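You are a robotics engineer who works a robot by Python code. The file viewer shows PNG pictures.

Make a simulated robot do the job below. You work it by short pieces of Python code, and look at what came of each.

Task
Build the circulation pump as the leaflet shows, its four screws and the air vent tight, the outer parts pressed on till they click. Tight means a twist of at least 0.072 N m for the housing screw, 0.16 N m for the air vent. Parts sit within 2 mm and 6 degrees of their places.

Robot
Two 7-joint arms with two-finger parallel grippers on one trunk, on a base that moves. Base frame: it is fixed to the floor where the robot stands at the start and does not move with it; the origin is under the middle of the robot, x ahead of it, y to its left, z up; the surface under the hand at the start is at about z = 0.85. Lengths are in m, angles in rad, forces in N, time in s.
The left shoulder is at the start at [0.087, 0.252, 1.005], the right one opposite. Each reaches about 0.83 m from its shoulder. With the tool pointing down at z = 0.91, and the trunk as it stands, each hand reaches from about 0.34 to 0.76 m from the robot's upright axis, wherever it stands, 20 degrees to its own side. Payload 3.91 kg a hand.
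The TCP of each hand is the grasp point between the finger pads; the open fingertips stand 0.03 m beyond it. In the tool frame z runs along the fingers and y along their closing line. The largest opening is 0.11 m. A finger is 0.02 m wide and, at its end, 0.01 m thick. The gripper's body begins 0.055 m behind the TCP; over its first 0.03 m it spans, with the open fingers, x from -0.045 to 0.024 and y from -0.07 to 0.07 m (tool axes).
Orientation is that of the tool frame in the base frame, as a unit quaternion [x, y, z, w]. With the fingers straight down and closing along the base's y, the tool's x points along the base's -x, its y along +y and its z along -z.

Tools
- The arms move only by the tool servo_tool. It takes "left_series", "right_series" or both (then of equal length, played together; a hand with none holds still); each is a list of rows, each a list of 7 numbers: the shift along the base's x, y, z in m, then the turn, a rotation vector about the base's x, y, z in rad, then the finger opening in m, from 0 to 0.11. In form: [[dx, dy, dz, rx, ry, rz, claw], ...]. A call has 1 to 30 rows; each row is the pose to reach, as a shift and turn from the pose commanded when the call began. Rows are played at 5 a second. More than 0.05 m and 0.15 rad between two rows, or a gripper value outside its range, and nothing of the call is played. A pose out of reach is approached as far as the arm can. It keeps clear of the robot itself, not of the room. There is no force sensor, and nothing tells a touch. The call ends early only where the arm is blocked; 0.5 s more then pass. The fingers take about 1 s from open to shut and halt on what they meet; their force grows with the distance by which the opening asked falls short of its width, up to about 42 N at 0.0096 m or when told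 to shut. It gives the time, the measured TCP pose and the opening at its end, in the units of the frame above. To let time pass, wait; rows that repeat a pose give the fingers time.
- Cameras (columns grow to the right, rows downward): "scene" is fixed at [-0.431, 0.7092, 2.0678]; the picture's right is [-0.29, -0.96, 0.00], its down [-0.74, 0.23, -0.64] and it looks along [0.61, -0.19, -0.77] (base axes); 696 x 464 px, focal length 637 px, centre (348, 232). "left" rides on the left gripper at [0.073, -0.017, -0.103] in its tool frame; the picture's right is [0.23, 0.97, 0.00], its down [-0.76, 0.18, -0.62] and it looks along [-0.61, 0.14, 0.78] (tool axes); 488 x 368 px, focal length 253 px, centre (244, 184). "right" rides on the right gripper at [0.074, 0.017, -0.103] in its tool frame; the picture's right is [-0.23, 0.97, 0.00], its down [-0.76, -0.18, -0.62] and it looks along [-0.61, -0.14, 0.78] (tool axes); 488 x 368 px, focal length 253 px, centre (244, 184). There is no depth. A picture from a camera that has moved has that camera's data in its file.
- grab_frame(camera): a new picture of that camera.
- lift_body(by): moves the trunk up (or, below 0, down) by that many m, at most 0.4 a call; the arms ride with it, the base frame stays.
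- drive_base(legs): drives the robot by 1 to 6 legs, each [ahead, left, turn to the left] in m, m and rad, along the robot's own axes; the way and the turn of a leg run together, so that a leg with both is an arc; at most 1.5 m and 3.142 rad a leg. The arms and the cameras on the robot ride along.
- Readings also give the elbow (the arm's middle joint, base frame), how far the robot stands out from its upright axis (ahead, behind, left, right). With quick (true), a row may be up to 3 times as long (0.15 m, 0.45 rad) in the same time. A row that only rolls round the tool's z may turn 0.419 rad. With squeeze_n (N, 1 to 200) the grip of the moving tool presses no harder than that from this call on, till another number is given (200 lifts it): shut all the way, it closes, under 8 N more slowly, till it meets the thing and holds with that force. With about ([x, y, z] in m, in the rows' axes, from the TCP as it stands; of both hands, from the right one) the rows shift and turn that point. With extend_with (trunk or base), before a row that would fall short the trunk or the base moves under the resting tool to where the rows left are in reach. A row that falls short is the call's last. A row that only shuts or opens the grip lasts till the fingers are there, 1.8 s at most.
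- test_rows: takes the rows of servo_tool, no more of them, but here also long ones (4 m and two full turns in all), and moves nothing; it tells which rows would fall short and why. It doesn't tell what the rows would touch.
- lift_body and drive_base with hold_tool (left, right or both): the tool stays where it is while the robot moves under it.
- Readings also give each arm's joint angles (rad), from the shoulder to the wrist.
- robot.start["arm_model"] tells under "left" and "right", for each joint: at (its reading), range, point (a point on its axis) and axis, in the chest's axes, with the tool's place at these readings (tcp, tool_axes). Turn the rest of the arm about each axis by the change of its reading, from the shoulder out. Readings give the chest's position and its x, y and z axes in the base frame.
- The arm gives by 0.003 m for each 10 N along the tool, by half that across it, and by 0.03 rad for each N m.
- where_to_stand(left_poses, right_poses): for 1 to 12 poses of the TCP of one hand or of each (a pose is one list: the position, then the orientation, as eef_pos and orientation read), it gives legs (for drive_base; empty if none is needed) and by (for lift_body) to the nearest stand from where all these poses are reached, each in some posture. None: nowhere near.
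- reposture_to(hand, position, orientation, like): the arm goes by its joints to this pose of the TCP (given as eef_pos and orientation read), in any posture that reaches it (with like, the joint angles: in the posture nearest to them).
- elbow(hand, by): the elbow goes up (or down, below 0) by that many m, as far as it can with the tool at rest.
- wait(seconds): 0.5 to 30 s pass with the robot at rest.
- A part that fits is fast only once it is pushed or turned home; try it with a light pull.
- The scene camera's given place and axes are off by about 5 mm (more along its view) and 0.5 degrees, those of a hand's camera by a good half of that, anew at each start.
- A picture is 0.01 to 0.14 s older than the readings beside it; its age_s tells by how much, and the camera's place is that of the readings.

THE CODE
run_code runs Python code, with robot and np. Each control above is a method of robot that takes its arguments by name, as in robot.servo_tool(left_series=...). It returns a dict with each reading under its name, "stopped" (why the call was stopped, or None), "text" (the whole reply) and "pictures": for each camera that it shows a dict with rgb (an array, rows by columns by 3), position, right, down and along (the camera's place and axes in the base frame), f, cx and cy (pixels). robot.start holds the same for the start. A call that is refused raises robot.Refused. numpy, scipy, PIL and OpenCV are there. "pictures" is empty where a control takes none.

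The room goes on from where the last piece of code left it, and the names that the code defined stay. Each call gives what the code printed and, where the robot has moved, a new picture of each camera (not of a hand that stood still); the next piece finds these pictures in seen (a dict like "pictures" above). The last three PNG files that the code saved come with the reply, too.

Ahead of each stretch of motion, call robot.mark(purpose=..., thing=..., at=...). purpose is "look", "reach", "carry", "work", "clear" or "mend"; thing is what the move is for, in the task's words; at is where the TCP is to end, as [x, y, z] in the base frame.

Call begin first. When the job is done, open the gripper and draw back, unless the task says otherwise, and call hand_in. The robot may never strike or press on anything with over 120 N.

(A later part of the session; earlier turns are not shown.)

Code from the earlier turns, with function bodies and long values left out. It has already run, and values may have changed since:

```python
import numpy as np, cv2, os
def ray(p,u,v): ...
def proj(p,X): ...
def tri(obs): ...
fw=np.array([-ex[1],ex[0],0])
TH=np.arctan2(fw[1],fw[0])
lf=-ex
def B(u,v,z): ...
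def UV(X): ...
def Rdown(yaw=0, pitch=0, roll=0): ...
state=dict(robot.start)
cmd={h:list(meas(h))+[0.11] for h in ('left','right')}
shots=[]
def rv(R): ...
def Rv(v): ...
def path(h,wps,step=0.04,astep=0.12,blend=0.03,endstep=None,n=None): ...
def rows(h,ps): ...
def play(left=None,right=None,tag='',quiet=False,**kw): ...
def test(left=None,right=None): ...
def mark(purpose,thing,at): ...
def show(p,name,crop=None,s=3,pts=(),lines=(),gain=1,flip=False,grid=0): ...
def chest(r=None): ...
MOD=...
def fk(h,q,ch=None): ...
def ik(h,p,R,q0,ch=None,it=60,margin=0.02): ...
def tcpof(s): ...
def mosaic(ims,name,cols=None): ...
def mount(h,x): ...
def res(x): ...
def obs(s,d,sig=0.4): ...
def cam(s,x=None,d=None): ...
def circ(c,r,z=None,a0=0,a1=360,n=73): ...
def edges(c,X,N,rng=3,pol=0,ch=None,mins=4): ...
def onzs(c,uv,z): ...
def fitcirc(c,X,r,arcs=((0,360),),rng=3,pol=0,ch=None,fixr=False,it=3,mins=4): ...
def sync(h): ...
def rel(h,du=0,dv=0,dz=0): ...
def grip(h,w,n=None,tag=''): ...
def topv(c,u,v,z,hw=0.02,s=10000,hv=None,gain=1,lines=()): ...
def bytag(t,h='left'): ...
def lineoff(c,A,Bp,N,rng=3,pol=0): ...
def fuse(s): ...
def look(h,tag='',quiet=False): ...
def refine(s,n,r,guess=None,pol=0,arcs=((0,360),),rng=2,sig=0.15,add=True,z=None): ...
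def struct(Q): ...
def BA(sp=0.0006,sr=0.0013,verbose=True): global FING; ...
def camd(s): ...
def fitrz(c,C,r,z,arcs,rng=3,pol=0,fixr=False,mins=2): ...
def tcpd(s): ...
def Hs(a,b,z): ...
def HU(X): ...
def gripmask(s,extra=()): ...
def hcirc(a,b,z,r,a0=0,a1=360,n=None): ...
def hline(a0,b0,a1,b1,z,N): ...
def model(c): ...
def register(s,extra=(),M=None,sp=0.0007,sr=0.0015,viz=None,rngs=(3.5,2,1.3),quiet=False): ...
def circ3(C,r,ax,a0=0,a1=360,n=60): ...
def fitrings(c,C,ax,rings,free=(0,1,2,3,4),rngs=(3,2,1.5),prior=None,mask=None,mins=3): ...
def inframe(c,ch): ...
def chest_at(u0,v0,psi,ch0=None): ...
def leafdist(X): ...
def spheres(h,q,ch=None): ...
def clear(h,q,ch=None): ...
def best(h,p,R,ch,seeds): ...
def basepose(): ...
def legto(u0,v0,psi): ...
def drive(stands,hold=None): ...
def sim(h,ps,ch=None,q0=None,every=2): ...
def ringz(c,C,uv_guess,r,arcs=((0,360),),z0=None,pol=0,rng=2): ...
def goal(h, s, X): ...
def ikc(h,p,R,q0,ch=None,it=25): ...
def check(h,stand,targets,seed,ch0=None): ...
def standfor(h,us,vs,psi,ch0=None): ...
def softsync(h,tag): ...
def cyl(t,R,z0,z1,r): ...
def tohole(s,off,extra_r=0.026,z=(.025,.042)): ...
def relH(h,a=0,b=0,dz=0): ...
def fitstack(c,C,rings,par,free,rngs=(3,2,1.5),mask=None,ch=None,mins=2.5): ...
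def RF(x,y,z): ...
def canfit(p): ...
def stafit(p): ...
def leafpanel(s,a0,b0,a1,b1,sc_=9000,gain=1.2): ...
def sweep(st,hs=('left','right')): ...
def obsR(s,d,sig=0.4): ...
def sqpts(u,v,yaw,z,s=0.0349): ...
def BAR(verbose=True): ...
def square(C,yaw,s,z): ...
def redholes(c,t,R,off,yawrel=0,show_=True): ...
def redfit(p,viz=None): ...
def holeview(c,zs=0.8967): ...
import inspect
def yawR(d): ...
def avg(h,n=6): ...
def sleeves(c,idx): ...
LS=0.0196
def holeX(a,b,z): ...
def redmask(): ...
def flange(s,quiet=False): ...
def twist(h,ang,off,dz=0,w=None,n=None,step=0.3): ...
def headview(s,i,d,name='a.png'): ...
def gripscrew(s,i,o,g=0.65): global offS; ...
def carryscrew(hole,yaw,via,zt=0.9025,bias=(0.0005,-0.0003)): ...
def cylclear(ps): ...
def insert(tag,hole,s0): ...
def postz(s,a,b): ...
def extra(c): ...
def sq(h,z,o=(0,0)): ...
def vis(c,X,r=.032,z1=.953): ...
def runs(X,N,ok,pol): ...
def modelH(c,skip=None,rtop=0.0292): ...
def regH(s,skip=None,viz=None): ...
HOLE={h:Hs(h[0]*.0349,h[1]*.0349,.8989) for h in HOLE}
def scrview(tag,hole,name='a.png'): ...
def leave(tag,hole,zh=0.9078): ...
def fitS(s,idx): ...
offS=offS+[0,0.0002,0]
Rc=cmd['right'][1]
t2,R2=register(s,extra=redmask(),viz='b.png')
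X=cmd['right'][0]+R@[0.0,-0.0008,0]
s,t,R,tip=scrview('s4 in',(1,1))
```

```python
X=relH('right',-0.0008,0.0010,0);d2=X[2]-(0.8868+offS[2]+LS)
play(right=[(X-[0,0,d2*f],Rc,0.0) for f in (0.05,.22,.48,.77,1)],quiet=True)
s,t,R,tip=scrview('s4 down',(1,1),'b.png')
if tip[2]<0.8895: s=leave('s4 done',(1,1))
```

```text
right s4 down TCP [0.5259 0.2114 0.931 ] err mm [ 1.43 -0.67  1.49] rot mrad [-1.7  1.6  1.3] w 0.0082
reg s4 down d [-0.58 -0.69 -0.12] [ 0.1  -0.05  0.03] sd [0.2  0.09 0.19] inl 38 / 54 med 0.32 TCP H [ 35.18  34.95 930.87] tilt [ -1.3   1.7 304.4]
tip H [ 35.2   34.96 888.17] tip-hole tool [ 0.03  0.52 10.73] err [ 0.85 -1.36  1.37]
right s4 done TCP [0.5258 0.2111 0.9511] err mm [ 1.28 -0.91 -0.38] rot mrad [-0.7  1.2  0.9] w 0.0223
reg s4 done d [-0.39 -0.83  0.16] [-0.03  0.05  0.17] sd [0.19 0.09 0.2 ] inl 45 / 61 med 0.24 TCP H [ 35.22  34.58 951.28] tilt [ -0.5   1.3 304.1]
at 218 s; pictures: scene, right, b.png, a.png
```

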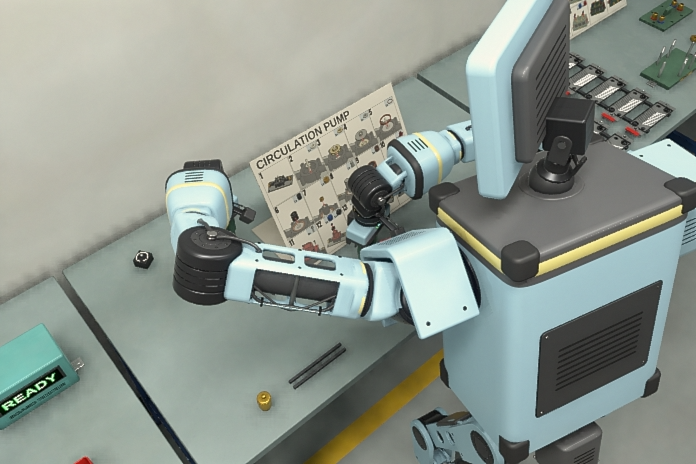

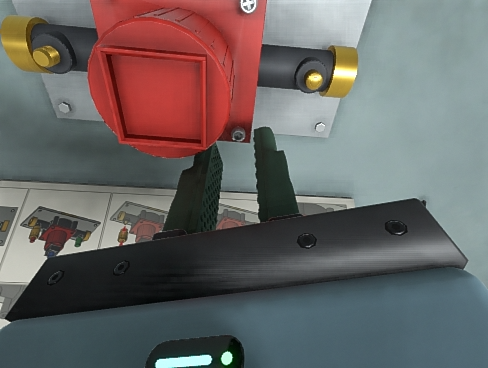

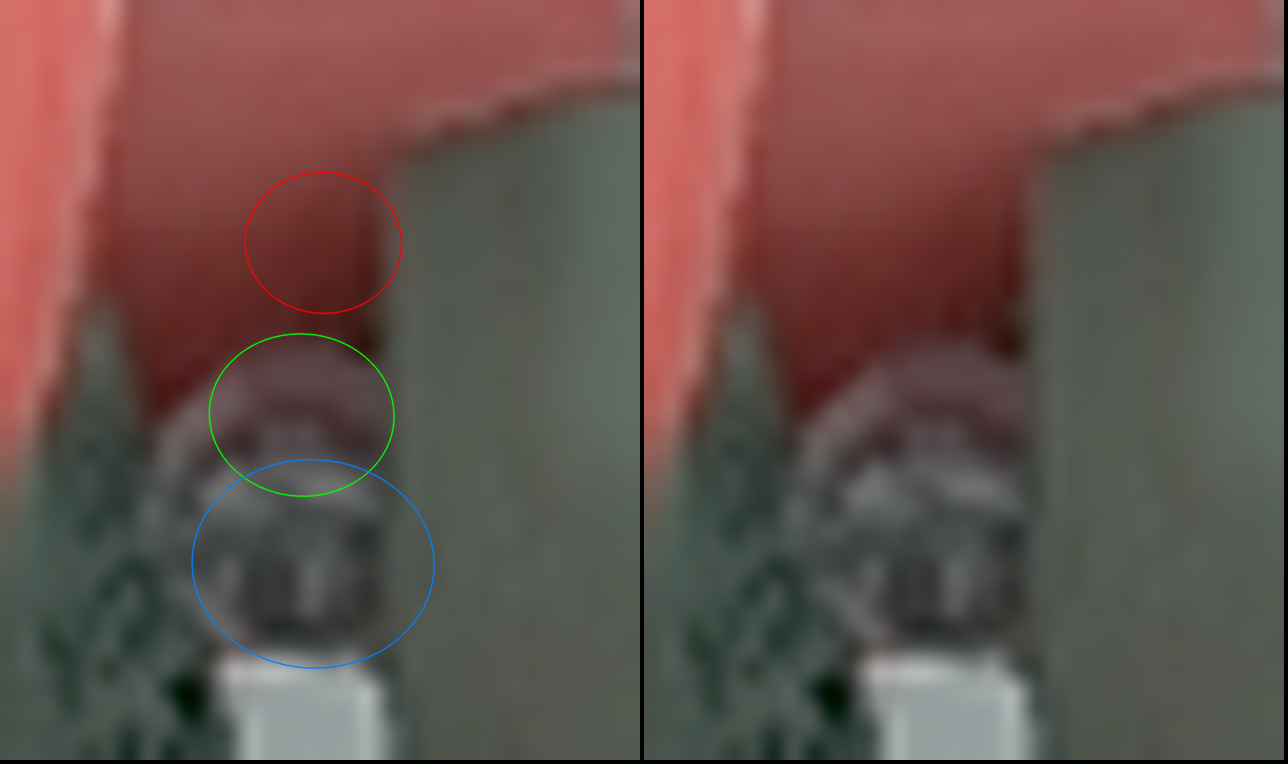

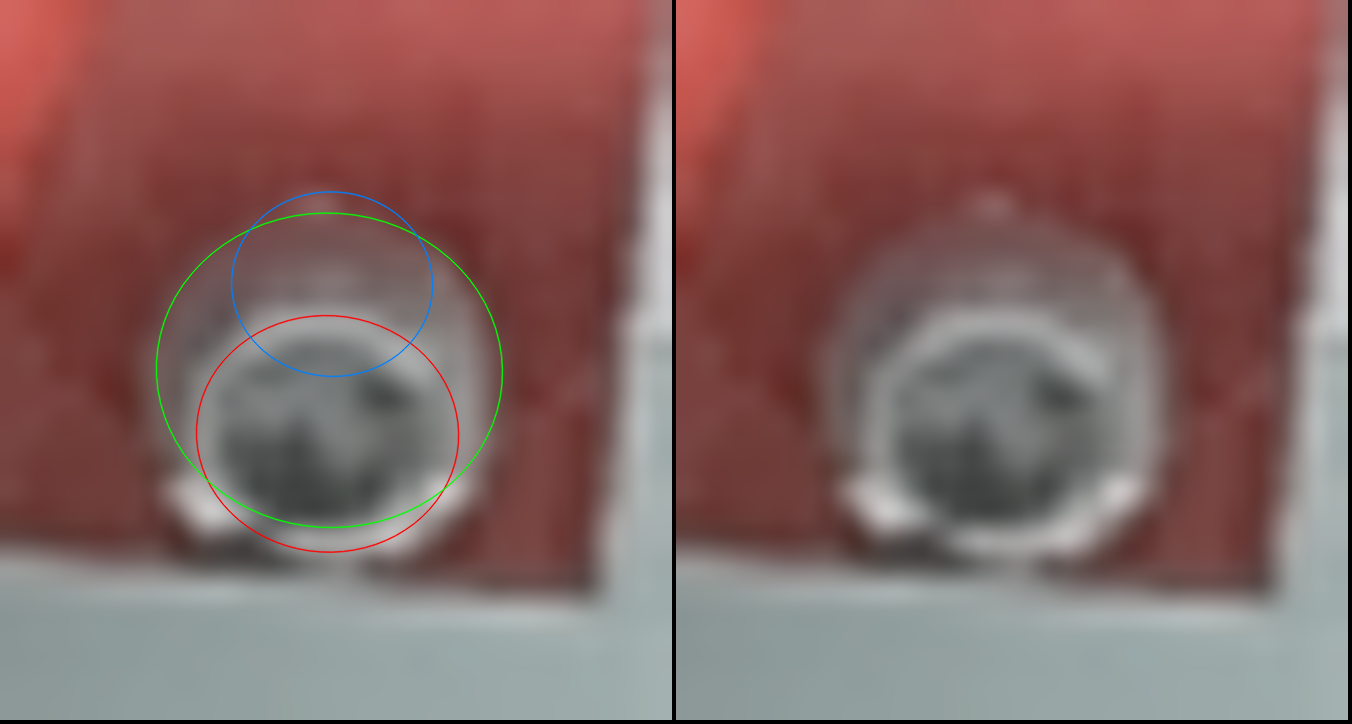

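```python
sl=look('left','driver far2');sl['rgb']=avg('left',4);cl=cam(sl)
show(cl,'a.png',(170,0,270,180),7,gain=1.6,grid=10)
for s_ in shots:
    c_=cam(s_);ok=True;uvs=[]
    for X in (B(0.6164,0.4127,0.853),B(0.72,0.44,0.865),B(0.83,0.47,0.865)):
        uv=proj(c_,X);uvs.append(bool((X-c_['position'])@c_['along']>0 and 0<uv[0]<c_['rgb'].shape[1] and 0<uv[1]<(215 if s_['cam']!='scene' else 464)))
    dd=np.linalg.norm(B(0.70,0.44,0.86)-c_['position'])
    if sum(uvs)>=2 and dd<0.5: print(s_['tag'],s_['cam'],uvs,round(dd,3),np.round(UV(c_['position']),3))
```

```text
left driver far2 TCP [0.7201 0.4677 1.0011] err mm [ 0.09 -2.27  1.14] rot mrad [ 3.9  1.3 -0. ] w 0.0607
leaflet left [False, True, True] 0.474 [0.413 0.174 1.126]
standA left [True, True, True] 0.449 [0.582 0.377 1.289]
can over left [True, True, False] 0.374 [0.523 0.268 1.141]
blocked left [True, True, False] 0.374 [0.523 0.268 1.141]
driver far left [False, True, True] 0.25 [0.652 0.435 1.105]
pre screws left [False, True, True] 0.249 [0.651 0.433 1.104]
red done right [True, True, False] 0.441 [0.416 0.2   1.097]
driver far2 left [False, True, True] 0.248 [0.652 0.433 1.104]
at 218 s; pictures: a.png
```

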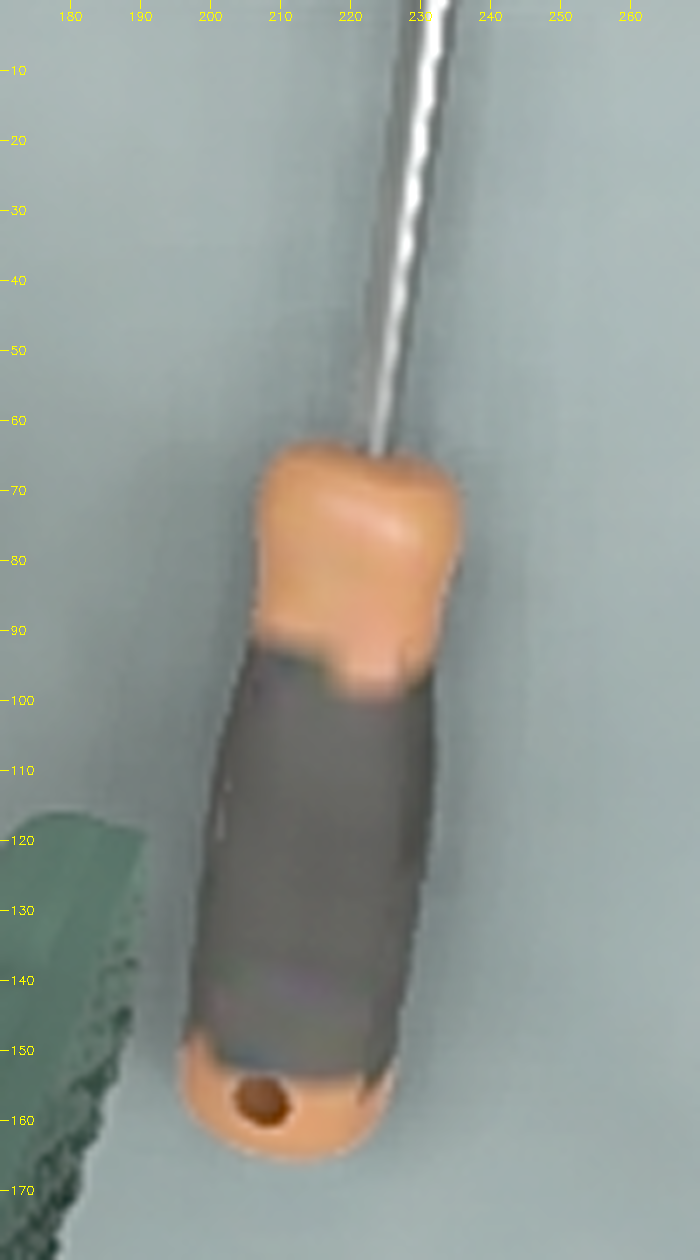

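```python
V=[cam(bytag('standA')),cam(bytag('can over')),camd(bytag('red done','right')),cam(bytag('leaflet'))]
ims=[]
for c_ in V:
    uv=proj(c_,np.array([B(0.6164,0.4127,0.853),B(0.83,0.47,0.865)]));lo=uv.min(0)-22;hi=uv.max(0)+22
    k=int(max(3,min(7,680/max(hi-lo))));ims.append(show(c_,None,(lo[0],lo[1],hi[0],hi[1]),k,gain=1.5,grid=10))
mosaic(ims,'a.png',2)
```

```text
at 218 s; pictures: a.png
```

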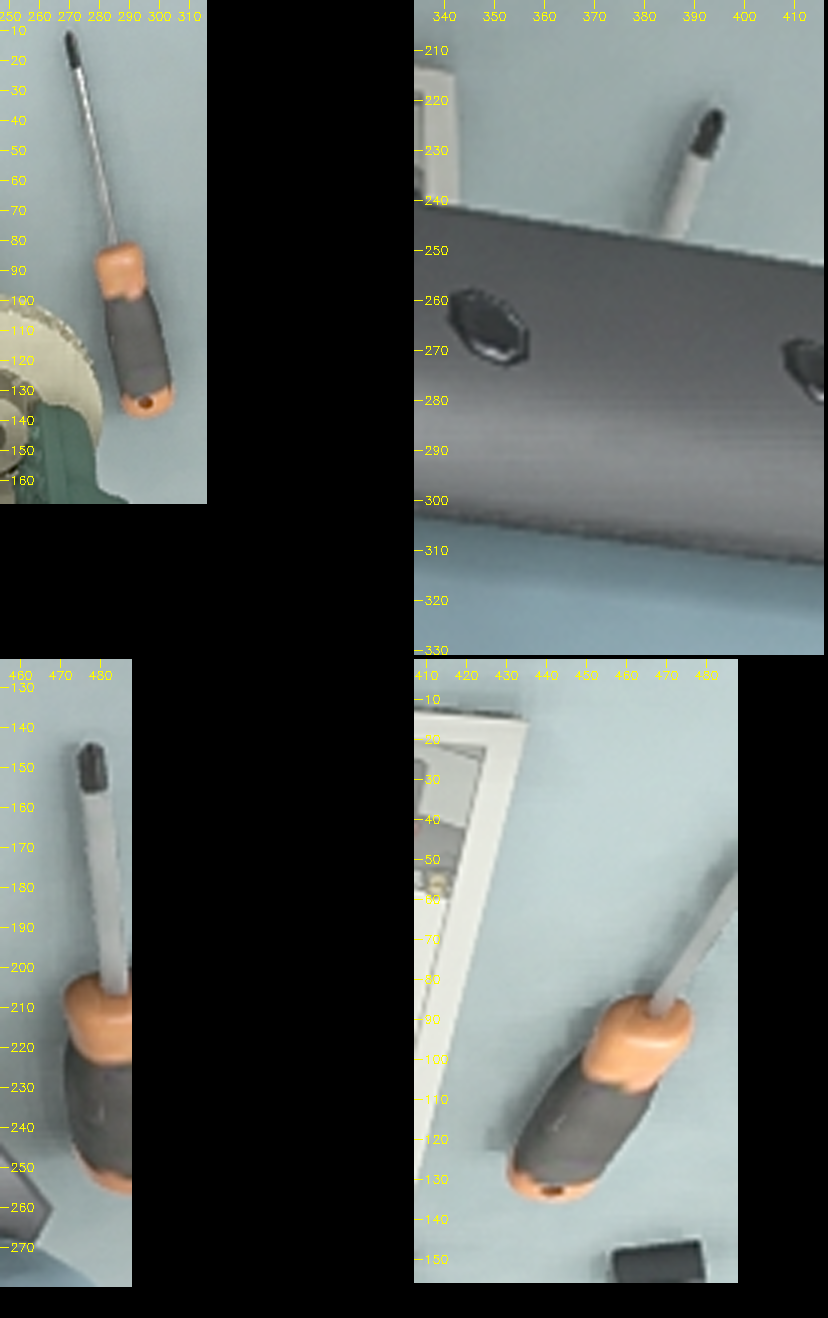

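```python
TIP,e=tri([(V[0],269.8,10.2),(V[1],395.0,221.7),(V[2],477.5,143.9)]);print('tip',UV(TIP),e)
ROOT,e=tri([(V[0],284.8,81.5),(V[2],483.6,206),(V[3],468.3,88),(cl,222.6,65.3)]);print('root',UV(ROOT),e)
HH,e=tri([(V[0],295.3,134.2),(V[3],441.4,132.7),(cl,207.4,157.3)]);print('hole',UV(HH),e)
ax=(ROOT-TIP)/np.linalg.norm(ROOT-TIP);print('axis',UV(ax),np.linalg.norm(ROOT-TIP),np.degrees(np.arctan2(ax@lf,ax@fw)))
# silhouette width along the handle
def prof(c,A,ax,ss,r0=0.013,rng=5):
    out=[]
    for s_ in ss:
        X=A+ax*s_;v=X-c['position'];n=np.cross(ax,v);n/=np.linalg.norm(n);w=[]
        for sg in (1,-1):
            P_=np.array([X+sg*n*r0+ax*k for k in (-.001,0,.001)]);E=edges(c,P_,np.tile(sg*n,(3,1)),rng,0,None,2)
            if len(E)==0: w.append(np.nan);continue
            o,d=ray(c,*E[len(E)//2]);m=np.cross(d,ax);m/=np.linalg.norm(m);w.append(abs((X-o)@m))
        out.append(w)
    return np.array(out)
ss=np.arange(0.004,0.116,0.004)
for c_ in (cl,V[0],V[3]):
    w=prof(c_,ROOT,ax,ss,0.0135,4);print('r',np.round(w.mean(1)*1e3,1));print('off',np.round((w[:,0]-w[:,1])*500,1))
```

```text
tip [0.6149 0.4132 0.8535] [array([-0.  , -0.04]), array([-0.3 ,  0.23]), array([ 0.28, -0.37])]
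root [0.7122 0.4432 0.8604] [array([0.46, 0.57]), array([ 0.99, -0.62]), array([-0.79,  0.09]), array([-0.86, -1.14])]
hole [0.7972 0.467  0.8796] [array([ 0.25, -0.02]), array([ 0.35, -0.22]), array([-0.85,  0.13])]
axis [0.9533 0.2942 0.0675] 0.10212117592842146 17.15254104631603
r [12.1 13.1 13.  12.3 12.2 11.7 12.9 13.6 14.4 15.1 15.5 15.9 16.  16.  16.  16.2 16.1 16.1 16.2 16.  16.3 13.9 15.3 15.6 14.2 10.8  nan  nan]
off [1.3 1.1 1.  1.  1.2 0.6 1.1 1.1 1.3 1.1 1.2 1.2 1.  1.1 1.3 1.1 1.3 1.3 1.1 1.2 1.3 2.5 0.1 1.3 1.2 1.5 nan nan]
r [11.3 12.  12.4 12.4 11.9 11.5 11.4 13.4 14.2 14.9 15.6 15.5 16.  15.8 15.9 15.8 16.  16.1 16.  16.2 15.8 15.7 15.2  nan 13.9 10.8 11.1  nan]
off [ 1.   1.   0.9  0.4  0.3  0.1 -1.7  0.5  0.4  0.4  0.3  0.4  0.3 -0.1  0.6  0.3  0.6  0.3  0.4  0.3  0.4 -0.3 -0.2  nan  0.5  0.2 -3.1  nan]
r [13.7 15.9 11.  13.2 12.7 12.4 11.8 11.3 14.6 15.3 15.9 16.  16.3 16.3 16.2 16.4 16.3 16.4 16.5 16.3 16.4 16.1 15.4 14.3 13.1 11.7 11.1  9.3]
off [-3.1 -2.6  2.6  0.3  0.3  0.5  0.3  0.7 -0.2 -0.2 -0.  -0.  -0.1 -0.1 -0.1 -0.2 -0.1 -0.3 -0.2 -0.2  0.1  0.2 -0.1 -0.3 -1.2 -2.7 -2.4 -1.3]
at 218 s; pictures: none, as the robot has not moved
```

```python
qR=np.array(state['right_joint angles']);qL=np.array(state['left_joint angles'])
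loR,hiR=MOD['right']['rng'].T;loL,hiL=MOD['left']['rng'].T
def follow(h,ps,q0):
    q=np.array(q0);lo,hi=MOD[h]['rng'].T;em=0;mm=9;cl_=9
    for X,R,w in ps:
        q,e=ik(h,X,R,q);em=max(em,e);mm=min(mm,np.minimum(q-lo,hi-q).min());cl_=min(cl_,clear(h,q)[0])
    return q,em,mm,cl_
for h_ in HOLE:
    ps=path('right',[(np.r_[HOLE[h_][:2],1.08],yawR(0),None)]);q,e,m,cl_=follow('right',ps,qR);print(h_,np.round(q,2),round(e,4),round(m,2),round(cl_,3),'elbow',np.round(UV(fk('right',q)[2][3]),2))
print('shoulders',[np.round(UV(fk(h,q)[2][1]),3) for h,q in (('left',qL),('right',qR))])
for u,v,zt in ((0.50,0.25,0.91),(0.52,0.31,0.87),(0.56,0.27,0.87),(0.56,0.2,0.87),(0.42,0.25,0.87)):
    for dz in (0,0.08):
        ps=path('right',[(B(u,v,zt+0.169+dz),yawR(20),None)]);q,e,m,cl_=follow('right',ps,qR);print('R',u,v,zt+dz,np.round(q,2),round(e,4),round(m,2),round(cl_,3))
    for yw in (-30,-60,-90):
        RL=Rdown(TH+np.radians(yw),np.pi/2);X=B(u,v,zt+0.118)-RL[:,2]*0.0215
        ps=path('left',[(B(0.70,0.45,1.02),None,None),(X,RL,None)]);q,e,m,cl_=follow('left',ps,qL);print('   L',yw,np.round(q,2),round(e,4),round(m,2),round(cl_,3),'elbow',np.round(UV(fk('left',q)[2][3]),2))
```

```text
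(-1, -1) [ 1.93 -0.07 -1.43  1.84 -1.49  1.69 -1.49] 0.0 0.13 0.12 elbow [ 0.44 -0.16  1.23]
(-1, 1) [ 1.93 -0.27 -1.44  1.64 -1.51  1.69 -1.49] 0.0 0.11 0.12 elbow [ 0.45 -0.09  1.23]
(1, -1) [ 1.93 -0.09 -1.45  1.59 -1.51  1.68 -1.72] 0.0001 0.12 0.114 elbow [ 0.45 -0.16  1.23]
(1, 1) [ 1.94 -0.3  -1.45  1.38 -1.53  1.68 -1.73] 0.0 0.1 0.116 elbow [ 0.45 -0.09  1.23]
shoulders [array([0.253, 0.361, 1.212]), array([ 0.114, -0.123,  1.212])]
R 0.5 0.25 0.91 [ 2.14 -0.38 -1.62  1.36 -1.31  1.48 -2.03] 0.0063 0.02 0.116
R 0.5 0.25 0.99 [ 2.35 -0.38 -1.57  1.28 -1.1   1.52 -2.11] 0.0041 0.02 0.116
   L -30 [ 0.86  1.21 -1.84  2.49 -1.43 -1.35  1.92] 0.0874 0.02 0.038 elbow [0.4  0.63 1.09]
   L -60 [-0.48  0.56  0.3   2.49  1.98 -0.52 -1.33] 0.0327 0.02 0.055 elbow [0.13 0.59 1.  ]
   L -90 [-0.13  0.6   0.33  2.27  2.14 -1.14 -1.23] 0.0 0.15 0.056 elbow [0.22 0.57 0.96]
R 0.52 0.31 0.87 [ 1.75 -0.38 -1.37  1.27 -1.78  1.68 -1.93] 0.1013 0.02 0.112
R 0.52 0.31 0.95 [ 2.31 -0.38 -1.67  1.15 -1.14  1.37 -1.98] 0.123 0.02 0.115
   L -30 [-0.64  0.35  0.2   2.49 -0.77  0.1   1.13] 0.0498 0.02 0.056 elbow [0.06 0.54 1.01]
   L -60 [-0.48  0.44  0.47  2.34  2.11 -0.77 -1.44] 0.0001 0.04 0.056 elbow [0.11 0.56 0.98]
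   L -90 [-0.13  0.57  0.43  2.05  2.21 -1.36 -1.38] 0.0002 0.27 0.056 elbow [0.22 0.57 0.95]
R 0.56 0.27 0.87 [ 2.04 -0.38 -1.7   1.12 -1.36  1.43 -2.1 ] 0.0772 0.02 0.102
R 0.56 0.27 0.95 [ 2.21 -0.38 -1.61  1.09 -1.25  1.48 -2.16] 0.0641 0.02 0.112
   L -30 [ 0.57  1.34 -1.35  2.49 -1.24 -1.11  1.96] 0.0373 0.02 0.033 elbow [0.37 0.66 1.11]
   L -60 [-0.48  1.28  0.02  2.31  0.83  0.39  0.01] 0.0001 0.07 0.049 elbow [0.3  0.68 1.12]
   L -90 [ 0.02  0.68  0.21  1.99  2.23 -1.19 -1.4 ] 0.0 0.3 0.046 elbow [0.27 0.58 0.96]
R 0.56 0.2 0.87 [ 1.88 -0.3  -1.52  1.27 -1.58  1.61 -2.19] 0.0002 0.1 0.109
R 0.56 0.2 0.95 [ 2.01 -0.32 -1.41  1.22 -1.49  1.73 -2.21] 0.0 0.09 0.112
   L -30 [-1.13  2.55  0.29  2.49 -0.81 -1.86  2.32] 0.0396 0.02 0.027 elbow [0.57 0.46 1.22]
   L -60 [-0.11  0.96 -0.23  2.35 -0.23  0.04  0.91] 0.0002 0.03 0.035 elbow [0.28 0.63 1.02]
   L -90 [ 0.14  0.78 -0.09  2.05  2.22 -0.9  -1.42] 0.0002 0.25 0.033 elbow [0.31 0.59 0.97]
R 0.42 0.25 0.87 [ 1.97 -0.38 -1.57  1.63 -1.49  1.53 -1.74] 0.0011 0.02 0.121
R 0.42 0.25 0.95 [ 2.11 -0.38 -1.42  1.59 -1.36  1.63 -1.77] 0.0001 0.02 0.122
   L -30 [ 0.4   1.11 -1.73  2.49 -1.71 -1.42  1.77] 0.0999 0.02 0.048 elbow [0.34 0.63 1.04]
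   L -60 [-0.75  0.33  0.26  2.49  2.15 -0.68 -1.79] 0.052 0.02 0.056 elbow [0.04 0.54 1.03]
   L -90 [-0.41  0.43  0.37  2.37  2.08 -1.23 -1.42] 0.0 0.04 0.056 elbow [0.13 0.55 0.97]
at 218 s; pictures: none, as the robot has not moved
```

```python
A0=ROOT+B(0.0002,-0.0007,0.0003);axd=(A0-TIP)/np.linalg.norm(A0-TIP);yawD=np.arctan2(axd[1],axd[0]);slope=np.arcsin(axd[2])
RP=Rdown(yawD,slope);print(np.round(RP[:,0]+axd,4),np.degrees(yawD-TH))
NECK=A0+axd*0.016;XP=NECK-RP[:,2]*0.0205;print(UV(NECK),UV(XP))
HO=B(0.485,0.212,0.962)  # tip at the hand-over
def drv(X,R): return np.array([X+R@[x,0,0.0205] for x in (0.118,0.06,0,-0.045,-0.091)])
for yw in (-75,-90):
    RL=Rdown(TH+np.radians(yw),np.pi/2);XL=HO+[0,0,0.118]-RL[:,2]*0.0205
    cm=list(cmd['left']);cmd['left']=[XP,RP,0.0]
    ps=path('left',[(XP+[0,0,.075],None,None),(B(0.60,0.40,1.06),Rv(rv(RL@RP.T)*0.62)@RP,None),(XL,RL,None)],astep=0.135,blend=0.04);cmd['left']=cm
    q=ik('left',XP,RP,qL)[0];print(yw,len(ps),np.round(q,2))
    for i,(X,R,w) in enumerate(ps):
        q,e=ik('left',X,R,q);D=drv(X,R)
        if i%2==0 or i==len(ps)-1: print(np.round(UV(X),3),round(e,4),np.round(q,2),'clr',round(clear('left',q)[0],3),'drv',round(leafdist(D).min()-.016,3),'tip',np.round(UV(D[0]),2),'el',np.round(UV(fk('left',q)[2][3]),2))
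psR=path('right',[(Hs(.04,.04,1.0),None,None),(HO+[0,0,.25],yawR(0),0.056)]);print(follow('right',psR,qR));r=test(right=psR)
```

```text
[0. 0. 0.] 16.743188378826243
[0.7277 0.4471 0.8619] [0.7263 0.4467 0.8823]
-75 20 [-0.87  2.14  0.54  1.6   1.73 -0.84  1.02]
[0.726 0.447 0.899] 0.0 [-0.82  2.12  0.54  1.62  1.74 -0.88  1.02] clr 0.05 drv 0.065 tip [0.62 0.41 0.87] el [0.5  0.58 1.27]
[0.72  0.445 0.958] 0.0 [-0.63  2.03  0.52  1.74  1.71 -0.99  1.  ] clr 0.039 drv 0.079 tip [0.61 0.41 0.93] el [0.47 0.6  1.29]
[0.697 0.436 0.981] 0.0001 [-0.45  1.81  0.48  1.95  1.51 -0.96  0.96] clr 0.053 drv 0.08 tip [0.59 0.42 0.93] el [0.42 0.65 1.26]
[0.672 0.426 1.002] 0.0001 [-0.29  1.51  0.49  2.12  1.35 -1.02  0.79] clr 0.068 drv 0.071 tip [0.57 0.42 0.94] el [0.36 0.68 1.19]
[0.646 0.417 1.022] 0.0001 [-0.27  1.22  0.62  2.24  1.33 -1.06  0.52] clr 0.073 drv 0.052 tip [0.56 0.42 0.94] el [0.31 0.68 1.12]
[0.621 0.408 1.043] 0.0 [-0.3   1.02  0.74  2.32  1.44 -1.02  0.21] clr 0.089 drv 0.063 tip [0.55 0.41 0.95] el [0.26 0.66 1.07]
[0.593 0.389 1.06 ] 0.0 [-0.31  0.87  0.78  2.38  1.6  -0.97 -0.09] clr 0.109 drv 0.101 tip [0.54 0.39 0.95] el [0.23 0.65 1.04]
[0.555 0.337 1.067] 0.0 [-0.3   0.74  0.69  2.49  1.67 -0.88 -0.34] clr 0.138 drv 0.123 tip [0.52 0.34 0.95] el [0.21 0.62 1.01]
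[0.516 0.283 1.074] 0.0182 [-0.22  0.62  0.51  2.49  1.8  -0.87 -0.69] clr 0.158 drv 0.141 tip [0.5  0.27 0.96] el [0.2  0.59 0.97]
[0.486 0.241 1.079] 0.0272 [-0.18  0.57  0.34  2.49  1.88 -0.85 -0.95] clr 0.164 drv 0.157 tip [0.49 0.22 0.96] el [0.2  0.57 0.96]
[0.48  0.232 1.08 ] 0.0284 [-0.17  0.58  0.29  2.49  1.9  -0.82 -1.01] clr 0.167 drv 0.161 tip [0.48 0.21 0.96] el [0.21 0.57 0.96]
-90 21 [-0.87  2.14  0.54  1.6   1.73 -0.84  1.02]
[0.726 0.447 0.9  ] 0.0 [-0.82  2.12  0.54  1.62  1.74 -0.89  1.02] clr 0.05 drv 0.065 tip [0.62 0.41 0.87] el [0.5  0.58 1.27]
[0.721 0.445 0.959] 0.0 [-0.63  2.03  0.52  1.73  1.71 -0.99  0.99] clr 0.04 drv 0.079 tip [0.61 0.41 0.93] el [0.47 0.6  1.29]
[0.698 0.436 0.98 ] 0.0 [-0.47  1.81  0.5   1.92  1.57 -0.96  0.89] clr 0.053 drv 0.081 tip [0.59 0.42 0.93] el [0.42 0.64 1.26]
[0.674 0.428 1.   ] 0.0 [-0.33  1.54  0.51  2.07  1.47 -0.99  0.69] clr 0.068 drv 0.071 tip [0.57 0.42 0.94] el [0.37 0.68 1.2 ]
[0.651 0.419 1.019] 0.0001 [-0.29  1.27  0.61  2.16  1.49 -1.04  0.41] clr 0.071 drv 0.048 tip [0.56 0.42 0.94] el [0.32 0.68 1.13]
[0.627 0.41  1.038] 0.0 [-0.29  1.09  0.71  2.21  1.62 -1.04  0.09] clr 0.085 drv 0.053 tip [0.55 0.42 0.95] el [0.28 0.67 1.09]
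[0.603 0.399 1.056] 0.0 [-0.27  0.95  0.75  2.24  1.8  -1.06 -0.22] clr 0.104 drv 0.088 tip [0.54 0.41 0.95] el [0.25 0.65 1.05]
[0.57  0.357 1.065] 0.0 [-0.22  0.83  0.69  2.31  1.9  -1.04 -0.45] clr 0.126 drv 0.121 tip [0.53 0.36 0.95] el [0.24 0.63 1.02]
[0.535 0.306 1.071] 0.0 [-0.16  0.73  0.55  2.39  1.97 -1.02 -0.67] clr 0.148 drv 0.134 tip [0.51 0.3  0.95] el [0.24 0.61 0.99]
[0.501 0.255 1.077] 0.0 [-0.08  0.64  0.38  2.44  2.   -1.03 -0.88] clr 0.161 drv 0.151 tip [0.49 0.24 0.96] el [0.24 0.58 0.96]
[0.485 0.232 1.08 ] 0.0 [-0.04  0.6   0.28  2.45  2.01 -1.04 -0.97] clr 0.171 drv 0.161 tip [0.48 0.21 0.96] el [0.25 0.57 0.95]
(array([ 2.1613, -0.3213, -1.2307,  1.3642, -1.3493,  1.8614, -1.6451]), np.float64(9.07827254377355e-06), np.float64(0.08008248452259747), np.float64(0.11369809784328233))
right hand would fall short: row 3, 4, 5, 6, 7, 8, 9 (row 3: the arm would meet the robot's body; short by 0.012 m and 0.017 rad; no clear posture reaches the last pose from here; it does with the base 0.0 m ahead and 0.1 to the left; it does with the tool turned by [0.105, 0.244, 0.0] rad about the base axes; with extend_with the robot looks for a place from which the rows are in reach)
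at 218 s; pictures: scene
```

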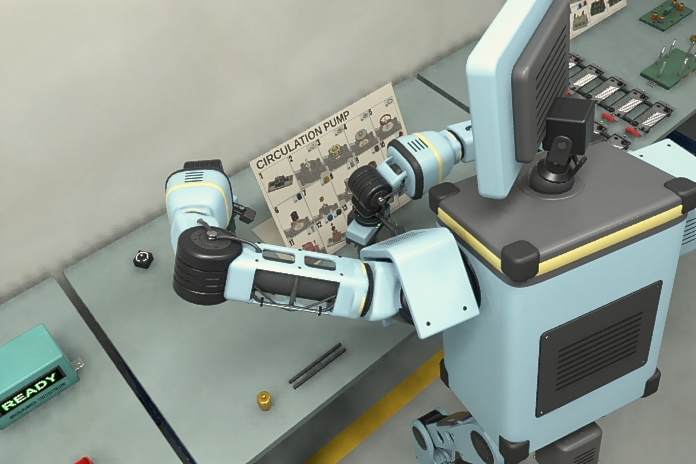

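```python
def tst(h,wps):
    ps=[(np.array(p),R,0.04) for p,R in wps];r=robot.test_rows(**{h+'_series':rows(h,ps)});return r['text'][:330]
for h_ in HOLE:
    for z in (1.075,):
        print(h_,z,tst('right',[(np.r_[HOLE[h_][:2],1.0],yawR(18)),(np.r_[HOLE[h_][:2],z],yawR(18))]))
for u,v,z in ((.455,.14,1.2),(.50,.14,1.2),(.52,.10,1.2),(.50,.176,1.14),(.50,.176,1.21),(.55,.14,1.16)):
    print(u,v,z,tst('right',[(B(u,v,1.0),yawR(18)),(B(u,v,z),yawR(18))]))
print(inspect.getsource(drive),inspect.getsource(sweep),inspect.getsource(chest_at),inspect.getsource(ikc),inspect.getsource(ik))
print(basepose())
```

```text
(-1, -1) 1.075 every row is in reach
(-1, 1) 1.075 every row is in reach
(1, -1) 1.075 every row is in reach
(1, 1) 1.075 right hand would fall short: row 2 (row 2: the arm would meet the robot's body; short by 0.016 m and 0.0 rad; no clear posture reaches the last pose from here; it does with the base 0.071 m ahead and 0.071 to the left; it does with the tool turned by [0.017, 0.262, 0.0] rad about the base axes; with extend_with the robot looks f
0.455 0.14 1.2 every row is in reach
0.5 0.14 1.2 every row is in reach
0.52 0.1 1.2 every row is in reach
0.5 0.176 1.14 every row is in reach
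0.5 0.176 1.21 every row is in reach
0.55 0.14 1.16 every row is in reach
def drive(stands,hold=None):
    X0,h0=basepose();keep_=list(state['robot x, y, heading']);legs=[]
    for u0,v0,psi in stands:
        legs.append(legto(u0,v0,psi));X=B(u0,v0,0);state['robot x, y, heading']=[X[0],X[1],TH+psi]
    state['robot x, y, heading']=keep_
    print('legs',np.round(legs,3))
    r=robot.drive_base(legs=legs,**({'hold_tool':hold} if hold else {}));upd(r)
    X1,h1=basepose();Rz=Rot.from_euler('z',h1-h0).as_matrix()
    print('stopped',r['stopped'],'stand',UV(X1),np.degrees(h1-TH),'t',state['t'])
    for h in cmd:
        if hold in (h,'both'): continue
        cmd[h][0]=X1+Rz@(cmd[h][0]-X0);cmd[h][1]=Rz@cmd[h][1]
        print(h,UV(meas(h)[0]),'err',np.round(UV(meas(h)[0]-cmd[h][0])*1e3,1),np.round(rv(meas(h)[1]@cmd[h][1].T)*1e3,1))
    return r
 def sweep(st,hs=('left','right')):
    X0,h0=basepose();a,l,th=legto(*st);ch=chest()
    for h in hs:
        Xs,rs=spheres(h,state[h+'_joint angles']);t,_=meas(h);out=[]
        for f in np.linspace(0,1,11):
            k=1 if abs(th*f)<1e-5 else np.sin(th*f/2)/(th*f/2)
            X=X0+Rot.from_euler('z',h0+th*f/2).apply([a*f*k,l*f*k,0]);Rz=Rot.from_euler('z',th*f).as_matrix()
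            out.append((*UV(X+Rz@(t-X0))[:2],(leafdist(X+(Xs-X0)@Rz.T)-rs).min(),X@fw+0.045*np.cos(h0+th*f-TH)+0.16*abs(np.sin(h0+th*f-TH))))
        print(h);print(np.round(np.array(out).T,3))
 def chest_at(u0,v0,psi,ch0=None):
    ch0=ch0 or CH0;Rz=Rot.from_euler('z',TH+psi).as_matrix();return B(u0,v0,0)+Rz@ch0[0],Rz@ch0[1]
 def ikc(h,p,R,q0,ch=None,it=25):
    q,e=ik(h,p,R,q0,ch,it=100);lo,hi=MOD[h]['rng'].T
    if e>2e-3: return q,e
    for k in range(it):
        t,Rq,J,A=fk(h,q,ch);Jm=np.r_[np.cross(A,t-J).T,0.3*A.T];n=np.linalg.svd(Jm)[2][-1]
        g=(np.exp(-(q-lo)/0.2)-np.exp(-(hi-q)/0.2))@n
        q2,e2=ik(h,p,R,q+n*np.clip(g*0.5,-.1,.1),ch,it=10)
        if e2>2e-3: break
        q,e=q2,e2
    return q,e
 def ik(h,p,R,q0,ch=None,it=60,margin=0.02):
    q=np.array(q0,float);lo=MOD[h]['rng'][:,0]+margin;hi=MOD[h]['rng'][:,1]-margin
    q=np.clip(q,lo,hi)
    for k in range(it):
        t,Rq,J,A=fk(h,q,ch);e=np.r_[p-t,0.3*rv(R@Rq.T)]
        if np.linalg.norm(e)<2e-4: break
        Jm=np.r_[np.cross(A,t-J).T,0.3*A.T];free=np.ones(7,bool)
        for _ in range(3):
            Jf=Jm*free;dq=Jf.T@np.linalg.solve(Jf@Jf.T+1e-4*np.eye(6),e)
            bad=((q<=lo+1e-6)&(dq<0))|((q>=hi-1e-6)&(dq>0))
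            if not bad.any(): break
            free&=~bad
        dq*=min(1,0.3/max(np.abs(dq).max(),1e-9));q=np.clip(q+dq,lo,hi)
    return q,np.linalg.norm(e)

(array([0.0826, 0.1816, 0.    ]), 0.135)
at 218 s; pictures: scene
```

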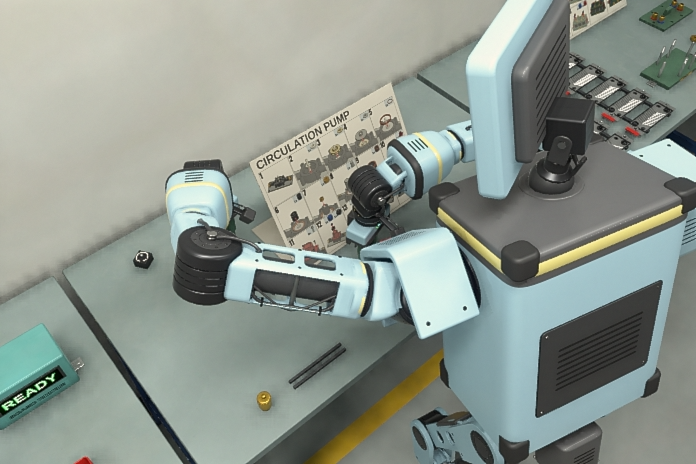

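```python
def follow(h,ps,q0,ch=None,D=None):
    q=np.array(q0);lo,hi=MOD[h]['rng'].T;em=0;mm=9;cl_=9
    for X,R,w in ps:
        q,e=ik(h,X,R,q,ch);em=max(em,e);mm=min(mm,np.minimum(q-lo,hi-q).min());cl_=min(cl_,clear(h,q,ch)[0])
    return np.round(q,2),round(em,4),round(mm,2),round(cl_,3)
print(UV(chest()[0]),UV(chest_at(0.149,0.133,np.radians(-16.3))[0]))
for st in ((0.149,0.133,0),(0.149,0.133,-4),(0.149,0.133,4)):
    ch=chest_at(st[0],st[1],np.radians(st[2]));print(st)
    q0=ik('right',Hs(.035,.035,1.03),yawR(18),qR,ch)[0]
    for h_ in HOLE: print('  R',h_,*follow('right',[(np.r_[HOLE[h_][:2],1.075],yawR(0),0)],q0,ch))
    for HO in (B(0.50,0.235,0.93),B(0.52,0.25,0.915)):
        print('  R HO',*follow('right',[(HO+[0,0,z],yawR(0),0) for z in (.17,.25)],q0,ch))
        for yw in (-70,-90):
            RL=Rdown(TH+np.radians(yw),np.pi/2);XL=HO+[0,0,0.118]-RL[:,2]*0.0205
            cm=list(cmd['left']);cmd['left']=[XP,RP,0.0]
            ps=path('left',[(XP+[0,0,.075],None,None),(B(0.60,0.40,1.04),Rv(rv(RL@RP.T)*0.62)@RP,None),(XL,RL,None)],astep=0.135,blend=0.04);cmd['left']=cm
            q=ik('left',XP,RP,qL,ch)[0];r=follow('left',ps,q,ch);print('  L',yw,np.round(q,2),*r,np.round(UV(fk('left',r[0],ch)[2][3]),2))
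```

```text
[0.165  0.124  1.2185] [0.1654 0.127  1.219 ]
(0.149, 0.133, 0)
  R (-1, -1) [ 1.93  0.21 -1.44  2.07 -1.47  1.67 -1.26] 0.0 0.34 0.225
  R (-1, 1) [ 1.93 -0.   -1.46  1.86 -1.49  1.66 -1.26] 0.0 0.34 0.223
  R (1, -1) [ 1.92  0.23 -1.46  1.86 -1.49  1.67 -1.49] 0.0001 0.33 0.17
  R (1, 1) [ 1.93  0.02 -1.47  1.66 -1.51  1.67 -1.49] 0.0 0.34 0.168
  R HO [ 2.1  -0.08 -1.31  1.55 -1.35  1.81 -1.44] 0.0001 0.2 0.203
  L -70 [-1.13  2.55  0.83  1.28  1.85 -0.94  0.86] [-1.13  1.99  0.75  2.37  1.28  0.52 -0.19] 0.0002 0.02 0.039 [0.34 0.68 1.21]
  L -90 [-1.13  2.55  0.83  1.28  1.85 -0.94  0.86] [-1.13  1.87  1.12  2.34  2.84 -0.43 -1.6 ] 0.0915 0.02 0.04 [0.31 0.69 1.22]
  R HO [ 2.08 -0.12 -1.35  1.45 -1.4   1.79 -1.51] 0.0001 0.22 0.178
  L -70 [-1.13  2.55  0.83  1.28  1.85 -0.94  0.86] [-1.13  1.79  1.07  2.45  2.84 -0.07 -1.57] 0.09 0.02 0.039 [0.28 0.7  1.21]
  L -90 [-1.13  2.55  0.83  1.28  1.85 -0.94  0.86] [-1.13  1.87  1.11  2.27  2.84 -0.5  -1.62] 0.1 0.02 0.04 [0.31 0.69 1.22]
(0.149, 0.133, -4)
  R (-1, -1) [ 1.92  0.14 -1.44  2.02 -1.47  1.67 -1.32] 0.0 0.34 0.23
  R (-1, 1) [ 1.93 -0.07 -1.46  1.81 -1.5   1.67 -1.32] 0.0 0.33 0.229
  R (1, -1) [ 1.92  0.15 -1.46  1.8  -1.5   1.67 -1.55] 0.0001 0.33 0.17
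  R (1, 1) [ 1.93 -0.06 -1.47  1.59 -1.52  1.67 -1.54] 0.0 0.34 0.168
  R HO [ 2.1  -0.16 -1.31  1.49 -1.37  1.81 -1.5 ] 0.0001 0.2 0.203
  L -70 [-1.04  2.48  0.69  1.37  1.9  -0.86  0.89] [-1.13  1.87  0.72  2.42  1.26  0.5  -0.22] 0.0002 0.02 0.039 [0.34 0.68 1.21]
  L -90 [-1.04  2.48  0.69  1.37  1.9  -0.86  0.89] [-1.13  1.75  1.09  2.38  2.84 -0.44 -1.64] 0.0852 0.02 0.04 [0.31 0.7  1.21]
  R HO [ 2.08 -0.2  -1.34  1.38 -1.41  1.79 -1.57] 0.0001 0.2 0.178
  L -70 [-1.04  2.48  0.69  1.37  1.9  -0.86  0.89] [-1.13  1.66  1.04  2.49  2.84 -0.09 -1.62] 0.0856 0.02 0.039 [0.28 0.7  1.21]
  L -90 [-1.04  2.48  0.69  1.37  1.9  -0.86  0.89] [-1.13  1.75  1.08  2.31  2.84 -0.51 -1.66] 0.0934 0.02 0.04 [0.31 0.7  1.21]
(0.149, 0.133, 4)
  R (-1, -1) [ 1.93  0.27 -1.44  2.13 -1.46  1.66 -1.2 ] 0.0 0.34 0.212
  R (-1, 1) [ 1.93  0.06 -1.46  1.92 -1.48  1.66 -1.2 ] 0.0 0.34 0.208
  R (1, -1) [ 1.93  0.31 -1.46  1.93 -1.48  1.67 -1.43] 0.0002 0.34 0.17
  R (1, 1) [ 1.93  0.1  -1.47  1.73 -1.5   1.67 -1.43] 0.0 0.34 0.168
  R HO [ 2.1  -0.01 -1.32  1.61 -1.34  1.81 -1.38] 0.0001 0.2 0.203
  L -70 [-1.13  2.55  0.91  1.33  1.78 -0.95  0.88] [-1.13  2.1   0.77  2.32  1.28  0.54 -0.15] 0.0456 0.02 0.039 [0.34 0.67 1.22]
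  L -90 [-1.13  2.55  0.91  1.33  1.78 -0.95  0.88] [-1.13  1.99  1.15  2.3   2.84 -0.43 -1.57] 0.0975 0.02 0.04 [0.31 0.69 1.22]
  R HO [ 2.07 -0.04 -1.35  1.52 -1.38  1.79 -1.45] 0.0001 0.22 0.178
  L -70 [-1.13  2.55  0.91  1.33  1.78 -0.95  0.88] [-1.13  1.92  1.09  2.41  2.84 -0.06 -1.53] 0.0939 0.02 0.039 [0.29 0.7  1.22]
  L -90 [-1.13  2.55  0.91  1.33  1.78 -0.95  0.88] [-1.13  1.99  1.13  2.22  2.84 -0.49 -1.59] 0.1063 0.02 0.04 [0.31 0.69 1.22]
at 218 s; pictures: none, as the robot has not moved
```

```python
for st in ((0.149,0.133,-9),(0.149,0.115,-7),(0.149,0.10,-4)):
    ch=chest_at(st[0],st[1],np.radians(st[2]));print(st)
    q0=ik('right',Hs(.035,.035,1.03),yawR(18),qR,ch)[0]
    for h_ in [(1,1)]: print('  R',h_,*follow('right',[(np.r_[HOLE[h_][:2],1.075],yawR(0),0)],q0,ch))
    for HO in (B(0.50,0.205,0.962),B(0.53,0.215,0.925)):
        print('  R HO',*follow('right',[(HO+[0,0,z],yawR(0),0) for z in (.25,.17)],q0,ch))
        for yw in (-75,-90):
            RL=Rdown(TH+np.radians(yw),np.pi/2);XL=HO+[0,0,0.118]-RL[:,2]*0.0205
            cm=list(cmd['left']);cmd['left']=[XP,RP,0.0]
            ps=path('left',[(XP+[0,0,.075],None,None),(B(0.60,0.42,1.05),Rv(rv(RL@RP.T)*0.62)@RP,None),(XL,RL,None)],astep=0.135,blend=0.04);cmd['left']=cm
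            q=ik('left',XP,RP,qL,ch)[0];r=follow('left',ps,q,ch);print('  L',yw,np.round(q,2),*r,np.round(UV(fk('left',r[0],ch)[2][3]),2))
```

```text
(0.149, 0.133, -9)
  R (1, 1) [ 1.93 -0.16 -1.47  1.51 -1.53  1.67 -1.62] 0.0 0.25 0.168
  R HO [ 2.02 -0.14 -1.37  1.57 -1.43  1.75 -1.55] 0.0002 0.15 0.219
  L -75 [-0.97  2.34  0.63  1.48  1.84 -0.84  0.96] [ 0.1   0.93 -0.12  2.49  1.83 -0.46 -0.87] 0.0014 0.02 0.04 [0.25 0.64 1.01]
  L -90 [-0.97  2.34  0.63  1.48  1.84 -0.84  0.96] [ 0.32  1.   -0.26  2.33  2.27 -0.68 -1.21] 0.0001 0.18 0.041 [0.3  0.64 1.03]
  R HO [ 1.96 -0.18 -1.44  1.46 -1.5   1.7  -1.64] 0.0002 0.2 0.175
  L -75 [-0.97  2.34  0.63  1.48  1.84 -0.84  0.96] [ 0.11  0.82 -0.11  2.34  1.94 -0.59 -1.07] 0.0001 0.16 0.04 [0.25 0.62 0.98]
  L -90 [-0.97  2.34  0.63  1.48  1.84 -0.84  0.96] [ 0.34  0.93 -0.29  2.17  2.31 -0.78 -1.33] 0.0001 0.22 0.041 [0.3  0.63 1.01]
(0.149, 0.115, -7)
  R (1, 1) [ 1.93 -0.17 -1.47  1.48 -1.53  1.67 -1.6 ] 0.0 0.23 0.168
  R HO [ 2.02 -0.16 -1.37  1.54 -1.44  1.75 -1.52] 0.0002 0.15 0.219
  L -75 [-1.    2.36  0.65  1.42  1.87 -0.85  0.89] [ 0.11  0.97 -0.11  2.47  1.97 -0.47 -0.98] 0.0001 0.05 0.04 [0.24 0.63 1.02]
  L -90 [-1.    2.36  0.65  1.42  1.87 -0.85  0.89] [ 0.46  1.16 -0.45  2.29  2.56 -0.62 -1.45] 0.0002 0.09 0.041 [0.3  0.65 1.07]
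  R HO [ 1.96 -0.19 -1.44  1.43 -1.51  1.7  -1.62] 0.0002 0.18 0.175
  L -75 [-1.    2.36  0.65  1.42  1.87 -0.85  0.89] [ 0.14  0.87 -0.13  2.3   2.06 -0.6  -1.16] 0.0001 0.19 0.04 [0.24 0.61 0.99]
  L -90 [-1.    2.36  0.65  1.42  1.87 -0.85  0.89] [ 0.42  1.02 -0.4   2.13  2.45 -0.78 -1.44] 0.0001 0.06 0.041 [0.3  0.63 1.03]
(0.149, 0.1, -4)
  R (1, 1) [ 1.93 -0.16 -1.47  1.48 -1.53  1.67 -1.56] 0.0 0.24 0.168
  R HO [ 2.02 -0.15 -1.37  1.54 -1.44  1.75 -1.48] 0.0002 0.15 0.219
  L -75 [-1.04  2.42  0.69  1.35  1.91 -0.87  0.81] [ 0.28  1.16 -0.34  2.42  2.37 -0.36 -1.32] 0.0002 0.09 0.04 [0.25 0.65 1.07]
  L -90 [-1.04  2.42  0.69  1.35  1.91 -0.87  0.81] [ 0.47  1.06 -0.4   2.24  2.45 -0.74 -1.34] 0.0001 0.14 0.041 [0.28 0.63 1.05]
  R HO [ 1.96 -0.18 -1.44  1.43 -1.51  1.7  -1.58] 0.0002 0.19 0.175
  L -75 [-1.04  2.42  0.69  1.35  1.91 -0.87  0.81] [ 0.34  1.09 -0.41  2.26  2.46 -0.46 -1.49] 0.0002 0.16 0.04 [0.26 0.63 1.05]
  L -90 [-1.04  2.42  0.69  1.35  1.91 -0.87  0.81] [-1.13  1.78  1.12  2.29  2.84 -0.5  -1.62] 0.0925 0.02 0.041 [0.32 0.66 1.21]
at 218 s; pictures: none, as the robot has not moved
```

```python
X=Hs(.033,.030,1.012);mark('clear','housing screw',X)
play(right=path('right',[(Hs(.037,.037,.99),None,None),(X,None,0.035)],step=0.03,blend=0.01))
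mark('reach','screwdriver',XP)
r=drive([(0.149,0.133,np.radians(-9))],hold='both')
for h in ('left','right'): softsync(h,'standD')
print(state['left_joint angles'],state['right_joint angles'],state['chest position'])
for h_ in HOLE: print(h_,tst('right',[(np.r_[HOLE[h_][:2],1.085],yawR(18))]))
print(tst('right',[(B(0.50,0.205,1.21),yawR(0)),(B(0.50,0.205,1.13),yawR(0))]))
```

```text
right t 219.3 uvz [0.5232 0.2055 1.0112] err mm [ 0.16 -0.19 -0.8 ] rot err [ 0.0026 -0.0012  0.004 ] w 0.0349 q [1.84, -0.271, -1.567, 1.431, -1.611, 1.578, -2.023]
legs [[-0.     0.001  0.127]]
stopped None stand [0.1491 0.1311 0.    ] -8.802742554335047 t 221.0
left standD TCP [0.7214 0.4662 1.0008] err mm [ 1.37 -3.78  0.8 ] rot mrad [ 1.6  0.8 -4.4] w 0.0607
right standD TCP [0.5228 0.2044 1.0107] err mm [-0.26 -1.34 -1.28] rot mrad [ 1.8 -3.5  2.5] w 0.0349
[-0.721, 2.246, 0.661, 1.517, 1.957, -1.148, 0.798] [1.838, -0.129, -1.567, 1.555, -1.613, 1.576, -1.918] [0.0991, 0.1849, 1.2179]
(-1, -1) every row is in reach
(-1, 1) every row is in reach
(1, -1) every row is in reach
(1, 1) every row is in reach
every row is in reach
at 221 s; pictures: scene, right
```

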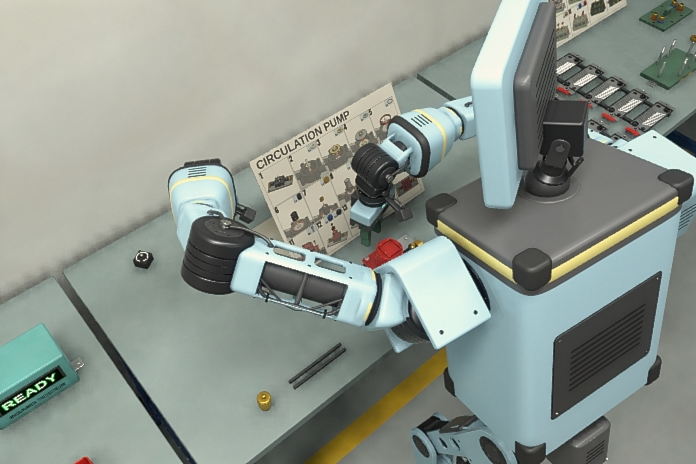

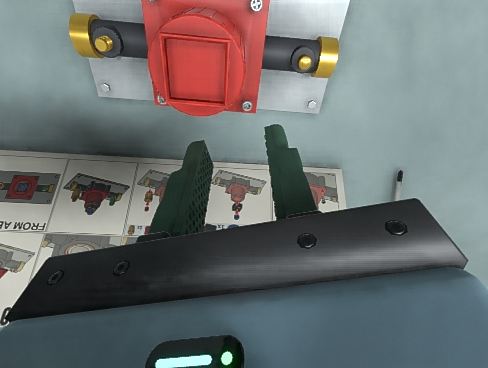

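```python
HO=B(0.50,0.205,0.962)
mark('reach','screwdriver',XP)
pl=path('left',[(XP+[0,0,.06],RP,0.048),(XP+[0,0,.022],None,0.046)],step=0.03,blend=0.02,endstep=0.008,n=8)
pr=path('right',[(HO+[0,0,.25],yawR(0),0.056)],n=len(pl));print(len(pl),len(pr),follow('left',pl,state['left_joint angles']))
play(left=pl,right=pr)
sl=look('left','driver pre');sl['rgb']=avg('left',4);cl=cam(sl)
ss=np.arange(0.004,0.1,0.004);w=prof(cl,A0,axd,ss,0.014,7);print('r',np.round(w.mean(1)*1e3,1));print('off',np.round((w[:,0]-w[:,1])*500,1))
show(cl,'a.png',(150,0,350,240),4.5,gain=1.4,lines=[np.array([TIP,A0,A0+axd*.107]),np.array([NECK+RP[:,1]*y for y in (-.0124,.0124)])],pts=[A0])
```

```text
8 8 (array([-0.92,  2.33,  0.63,  1.5 ,  1.84, -0.89,  0.95]), np.float64(0.0001), np.float64(0.23), np.float64(0.044))
left t 223.2 uvz [0.7273 0.4475 0.9061] err mm [0.98 0.75 1.79] rot err [-0.003   0.0011 -0.0016] w 0.0456 q [-0.915, 2.327, 0.627, 1.506, 1.847, -0.885, 0.951]
right t 223.2 uvz [0.5012 0.2053 1.2136] err mm [1.23 0.27 1.6 ] rot err [ 0.0016  0.0024 -0.0006] w 0.0559 q [2.251, -0.15, -1.358, 1.44, -1.22, 1.761, -1.62]
left driver pre TCP [0.7267 0.4473 0.9052] err mm [0.41 0.55 0.85] rot mrad [-0.9  1.7 -1.2] w 0.0456
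r [12.1 13.  12.9 12.6 12.1 12.3 12.7 16.1 13.7 14.5 15.  15.1 15.3 15.4 17.4 15.6 15.5 15.4 15.6 15.7 15.7 15.9 15.5 15. ]
off [ 2.   1.8  1.9  1.7  1.8  2.   2.1 -0.5  2.5  2.4  2.4  2.3  2.5  2.6  0.5  2.6  2.3  2.6  2.7  2.4  2.6  2.3  2.3  2.3]
at 223 s; pictures: scene, right, left, a.png
```

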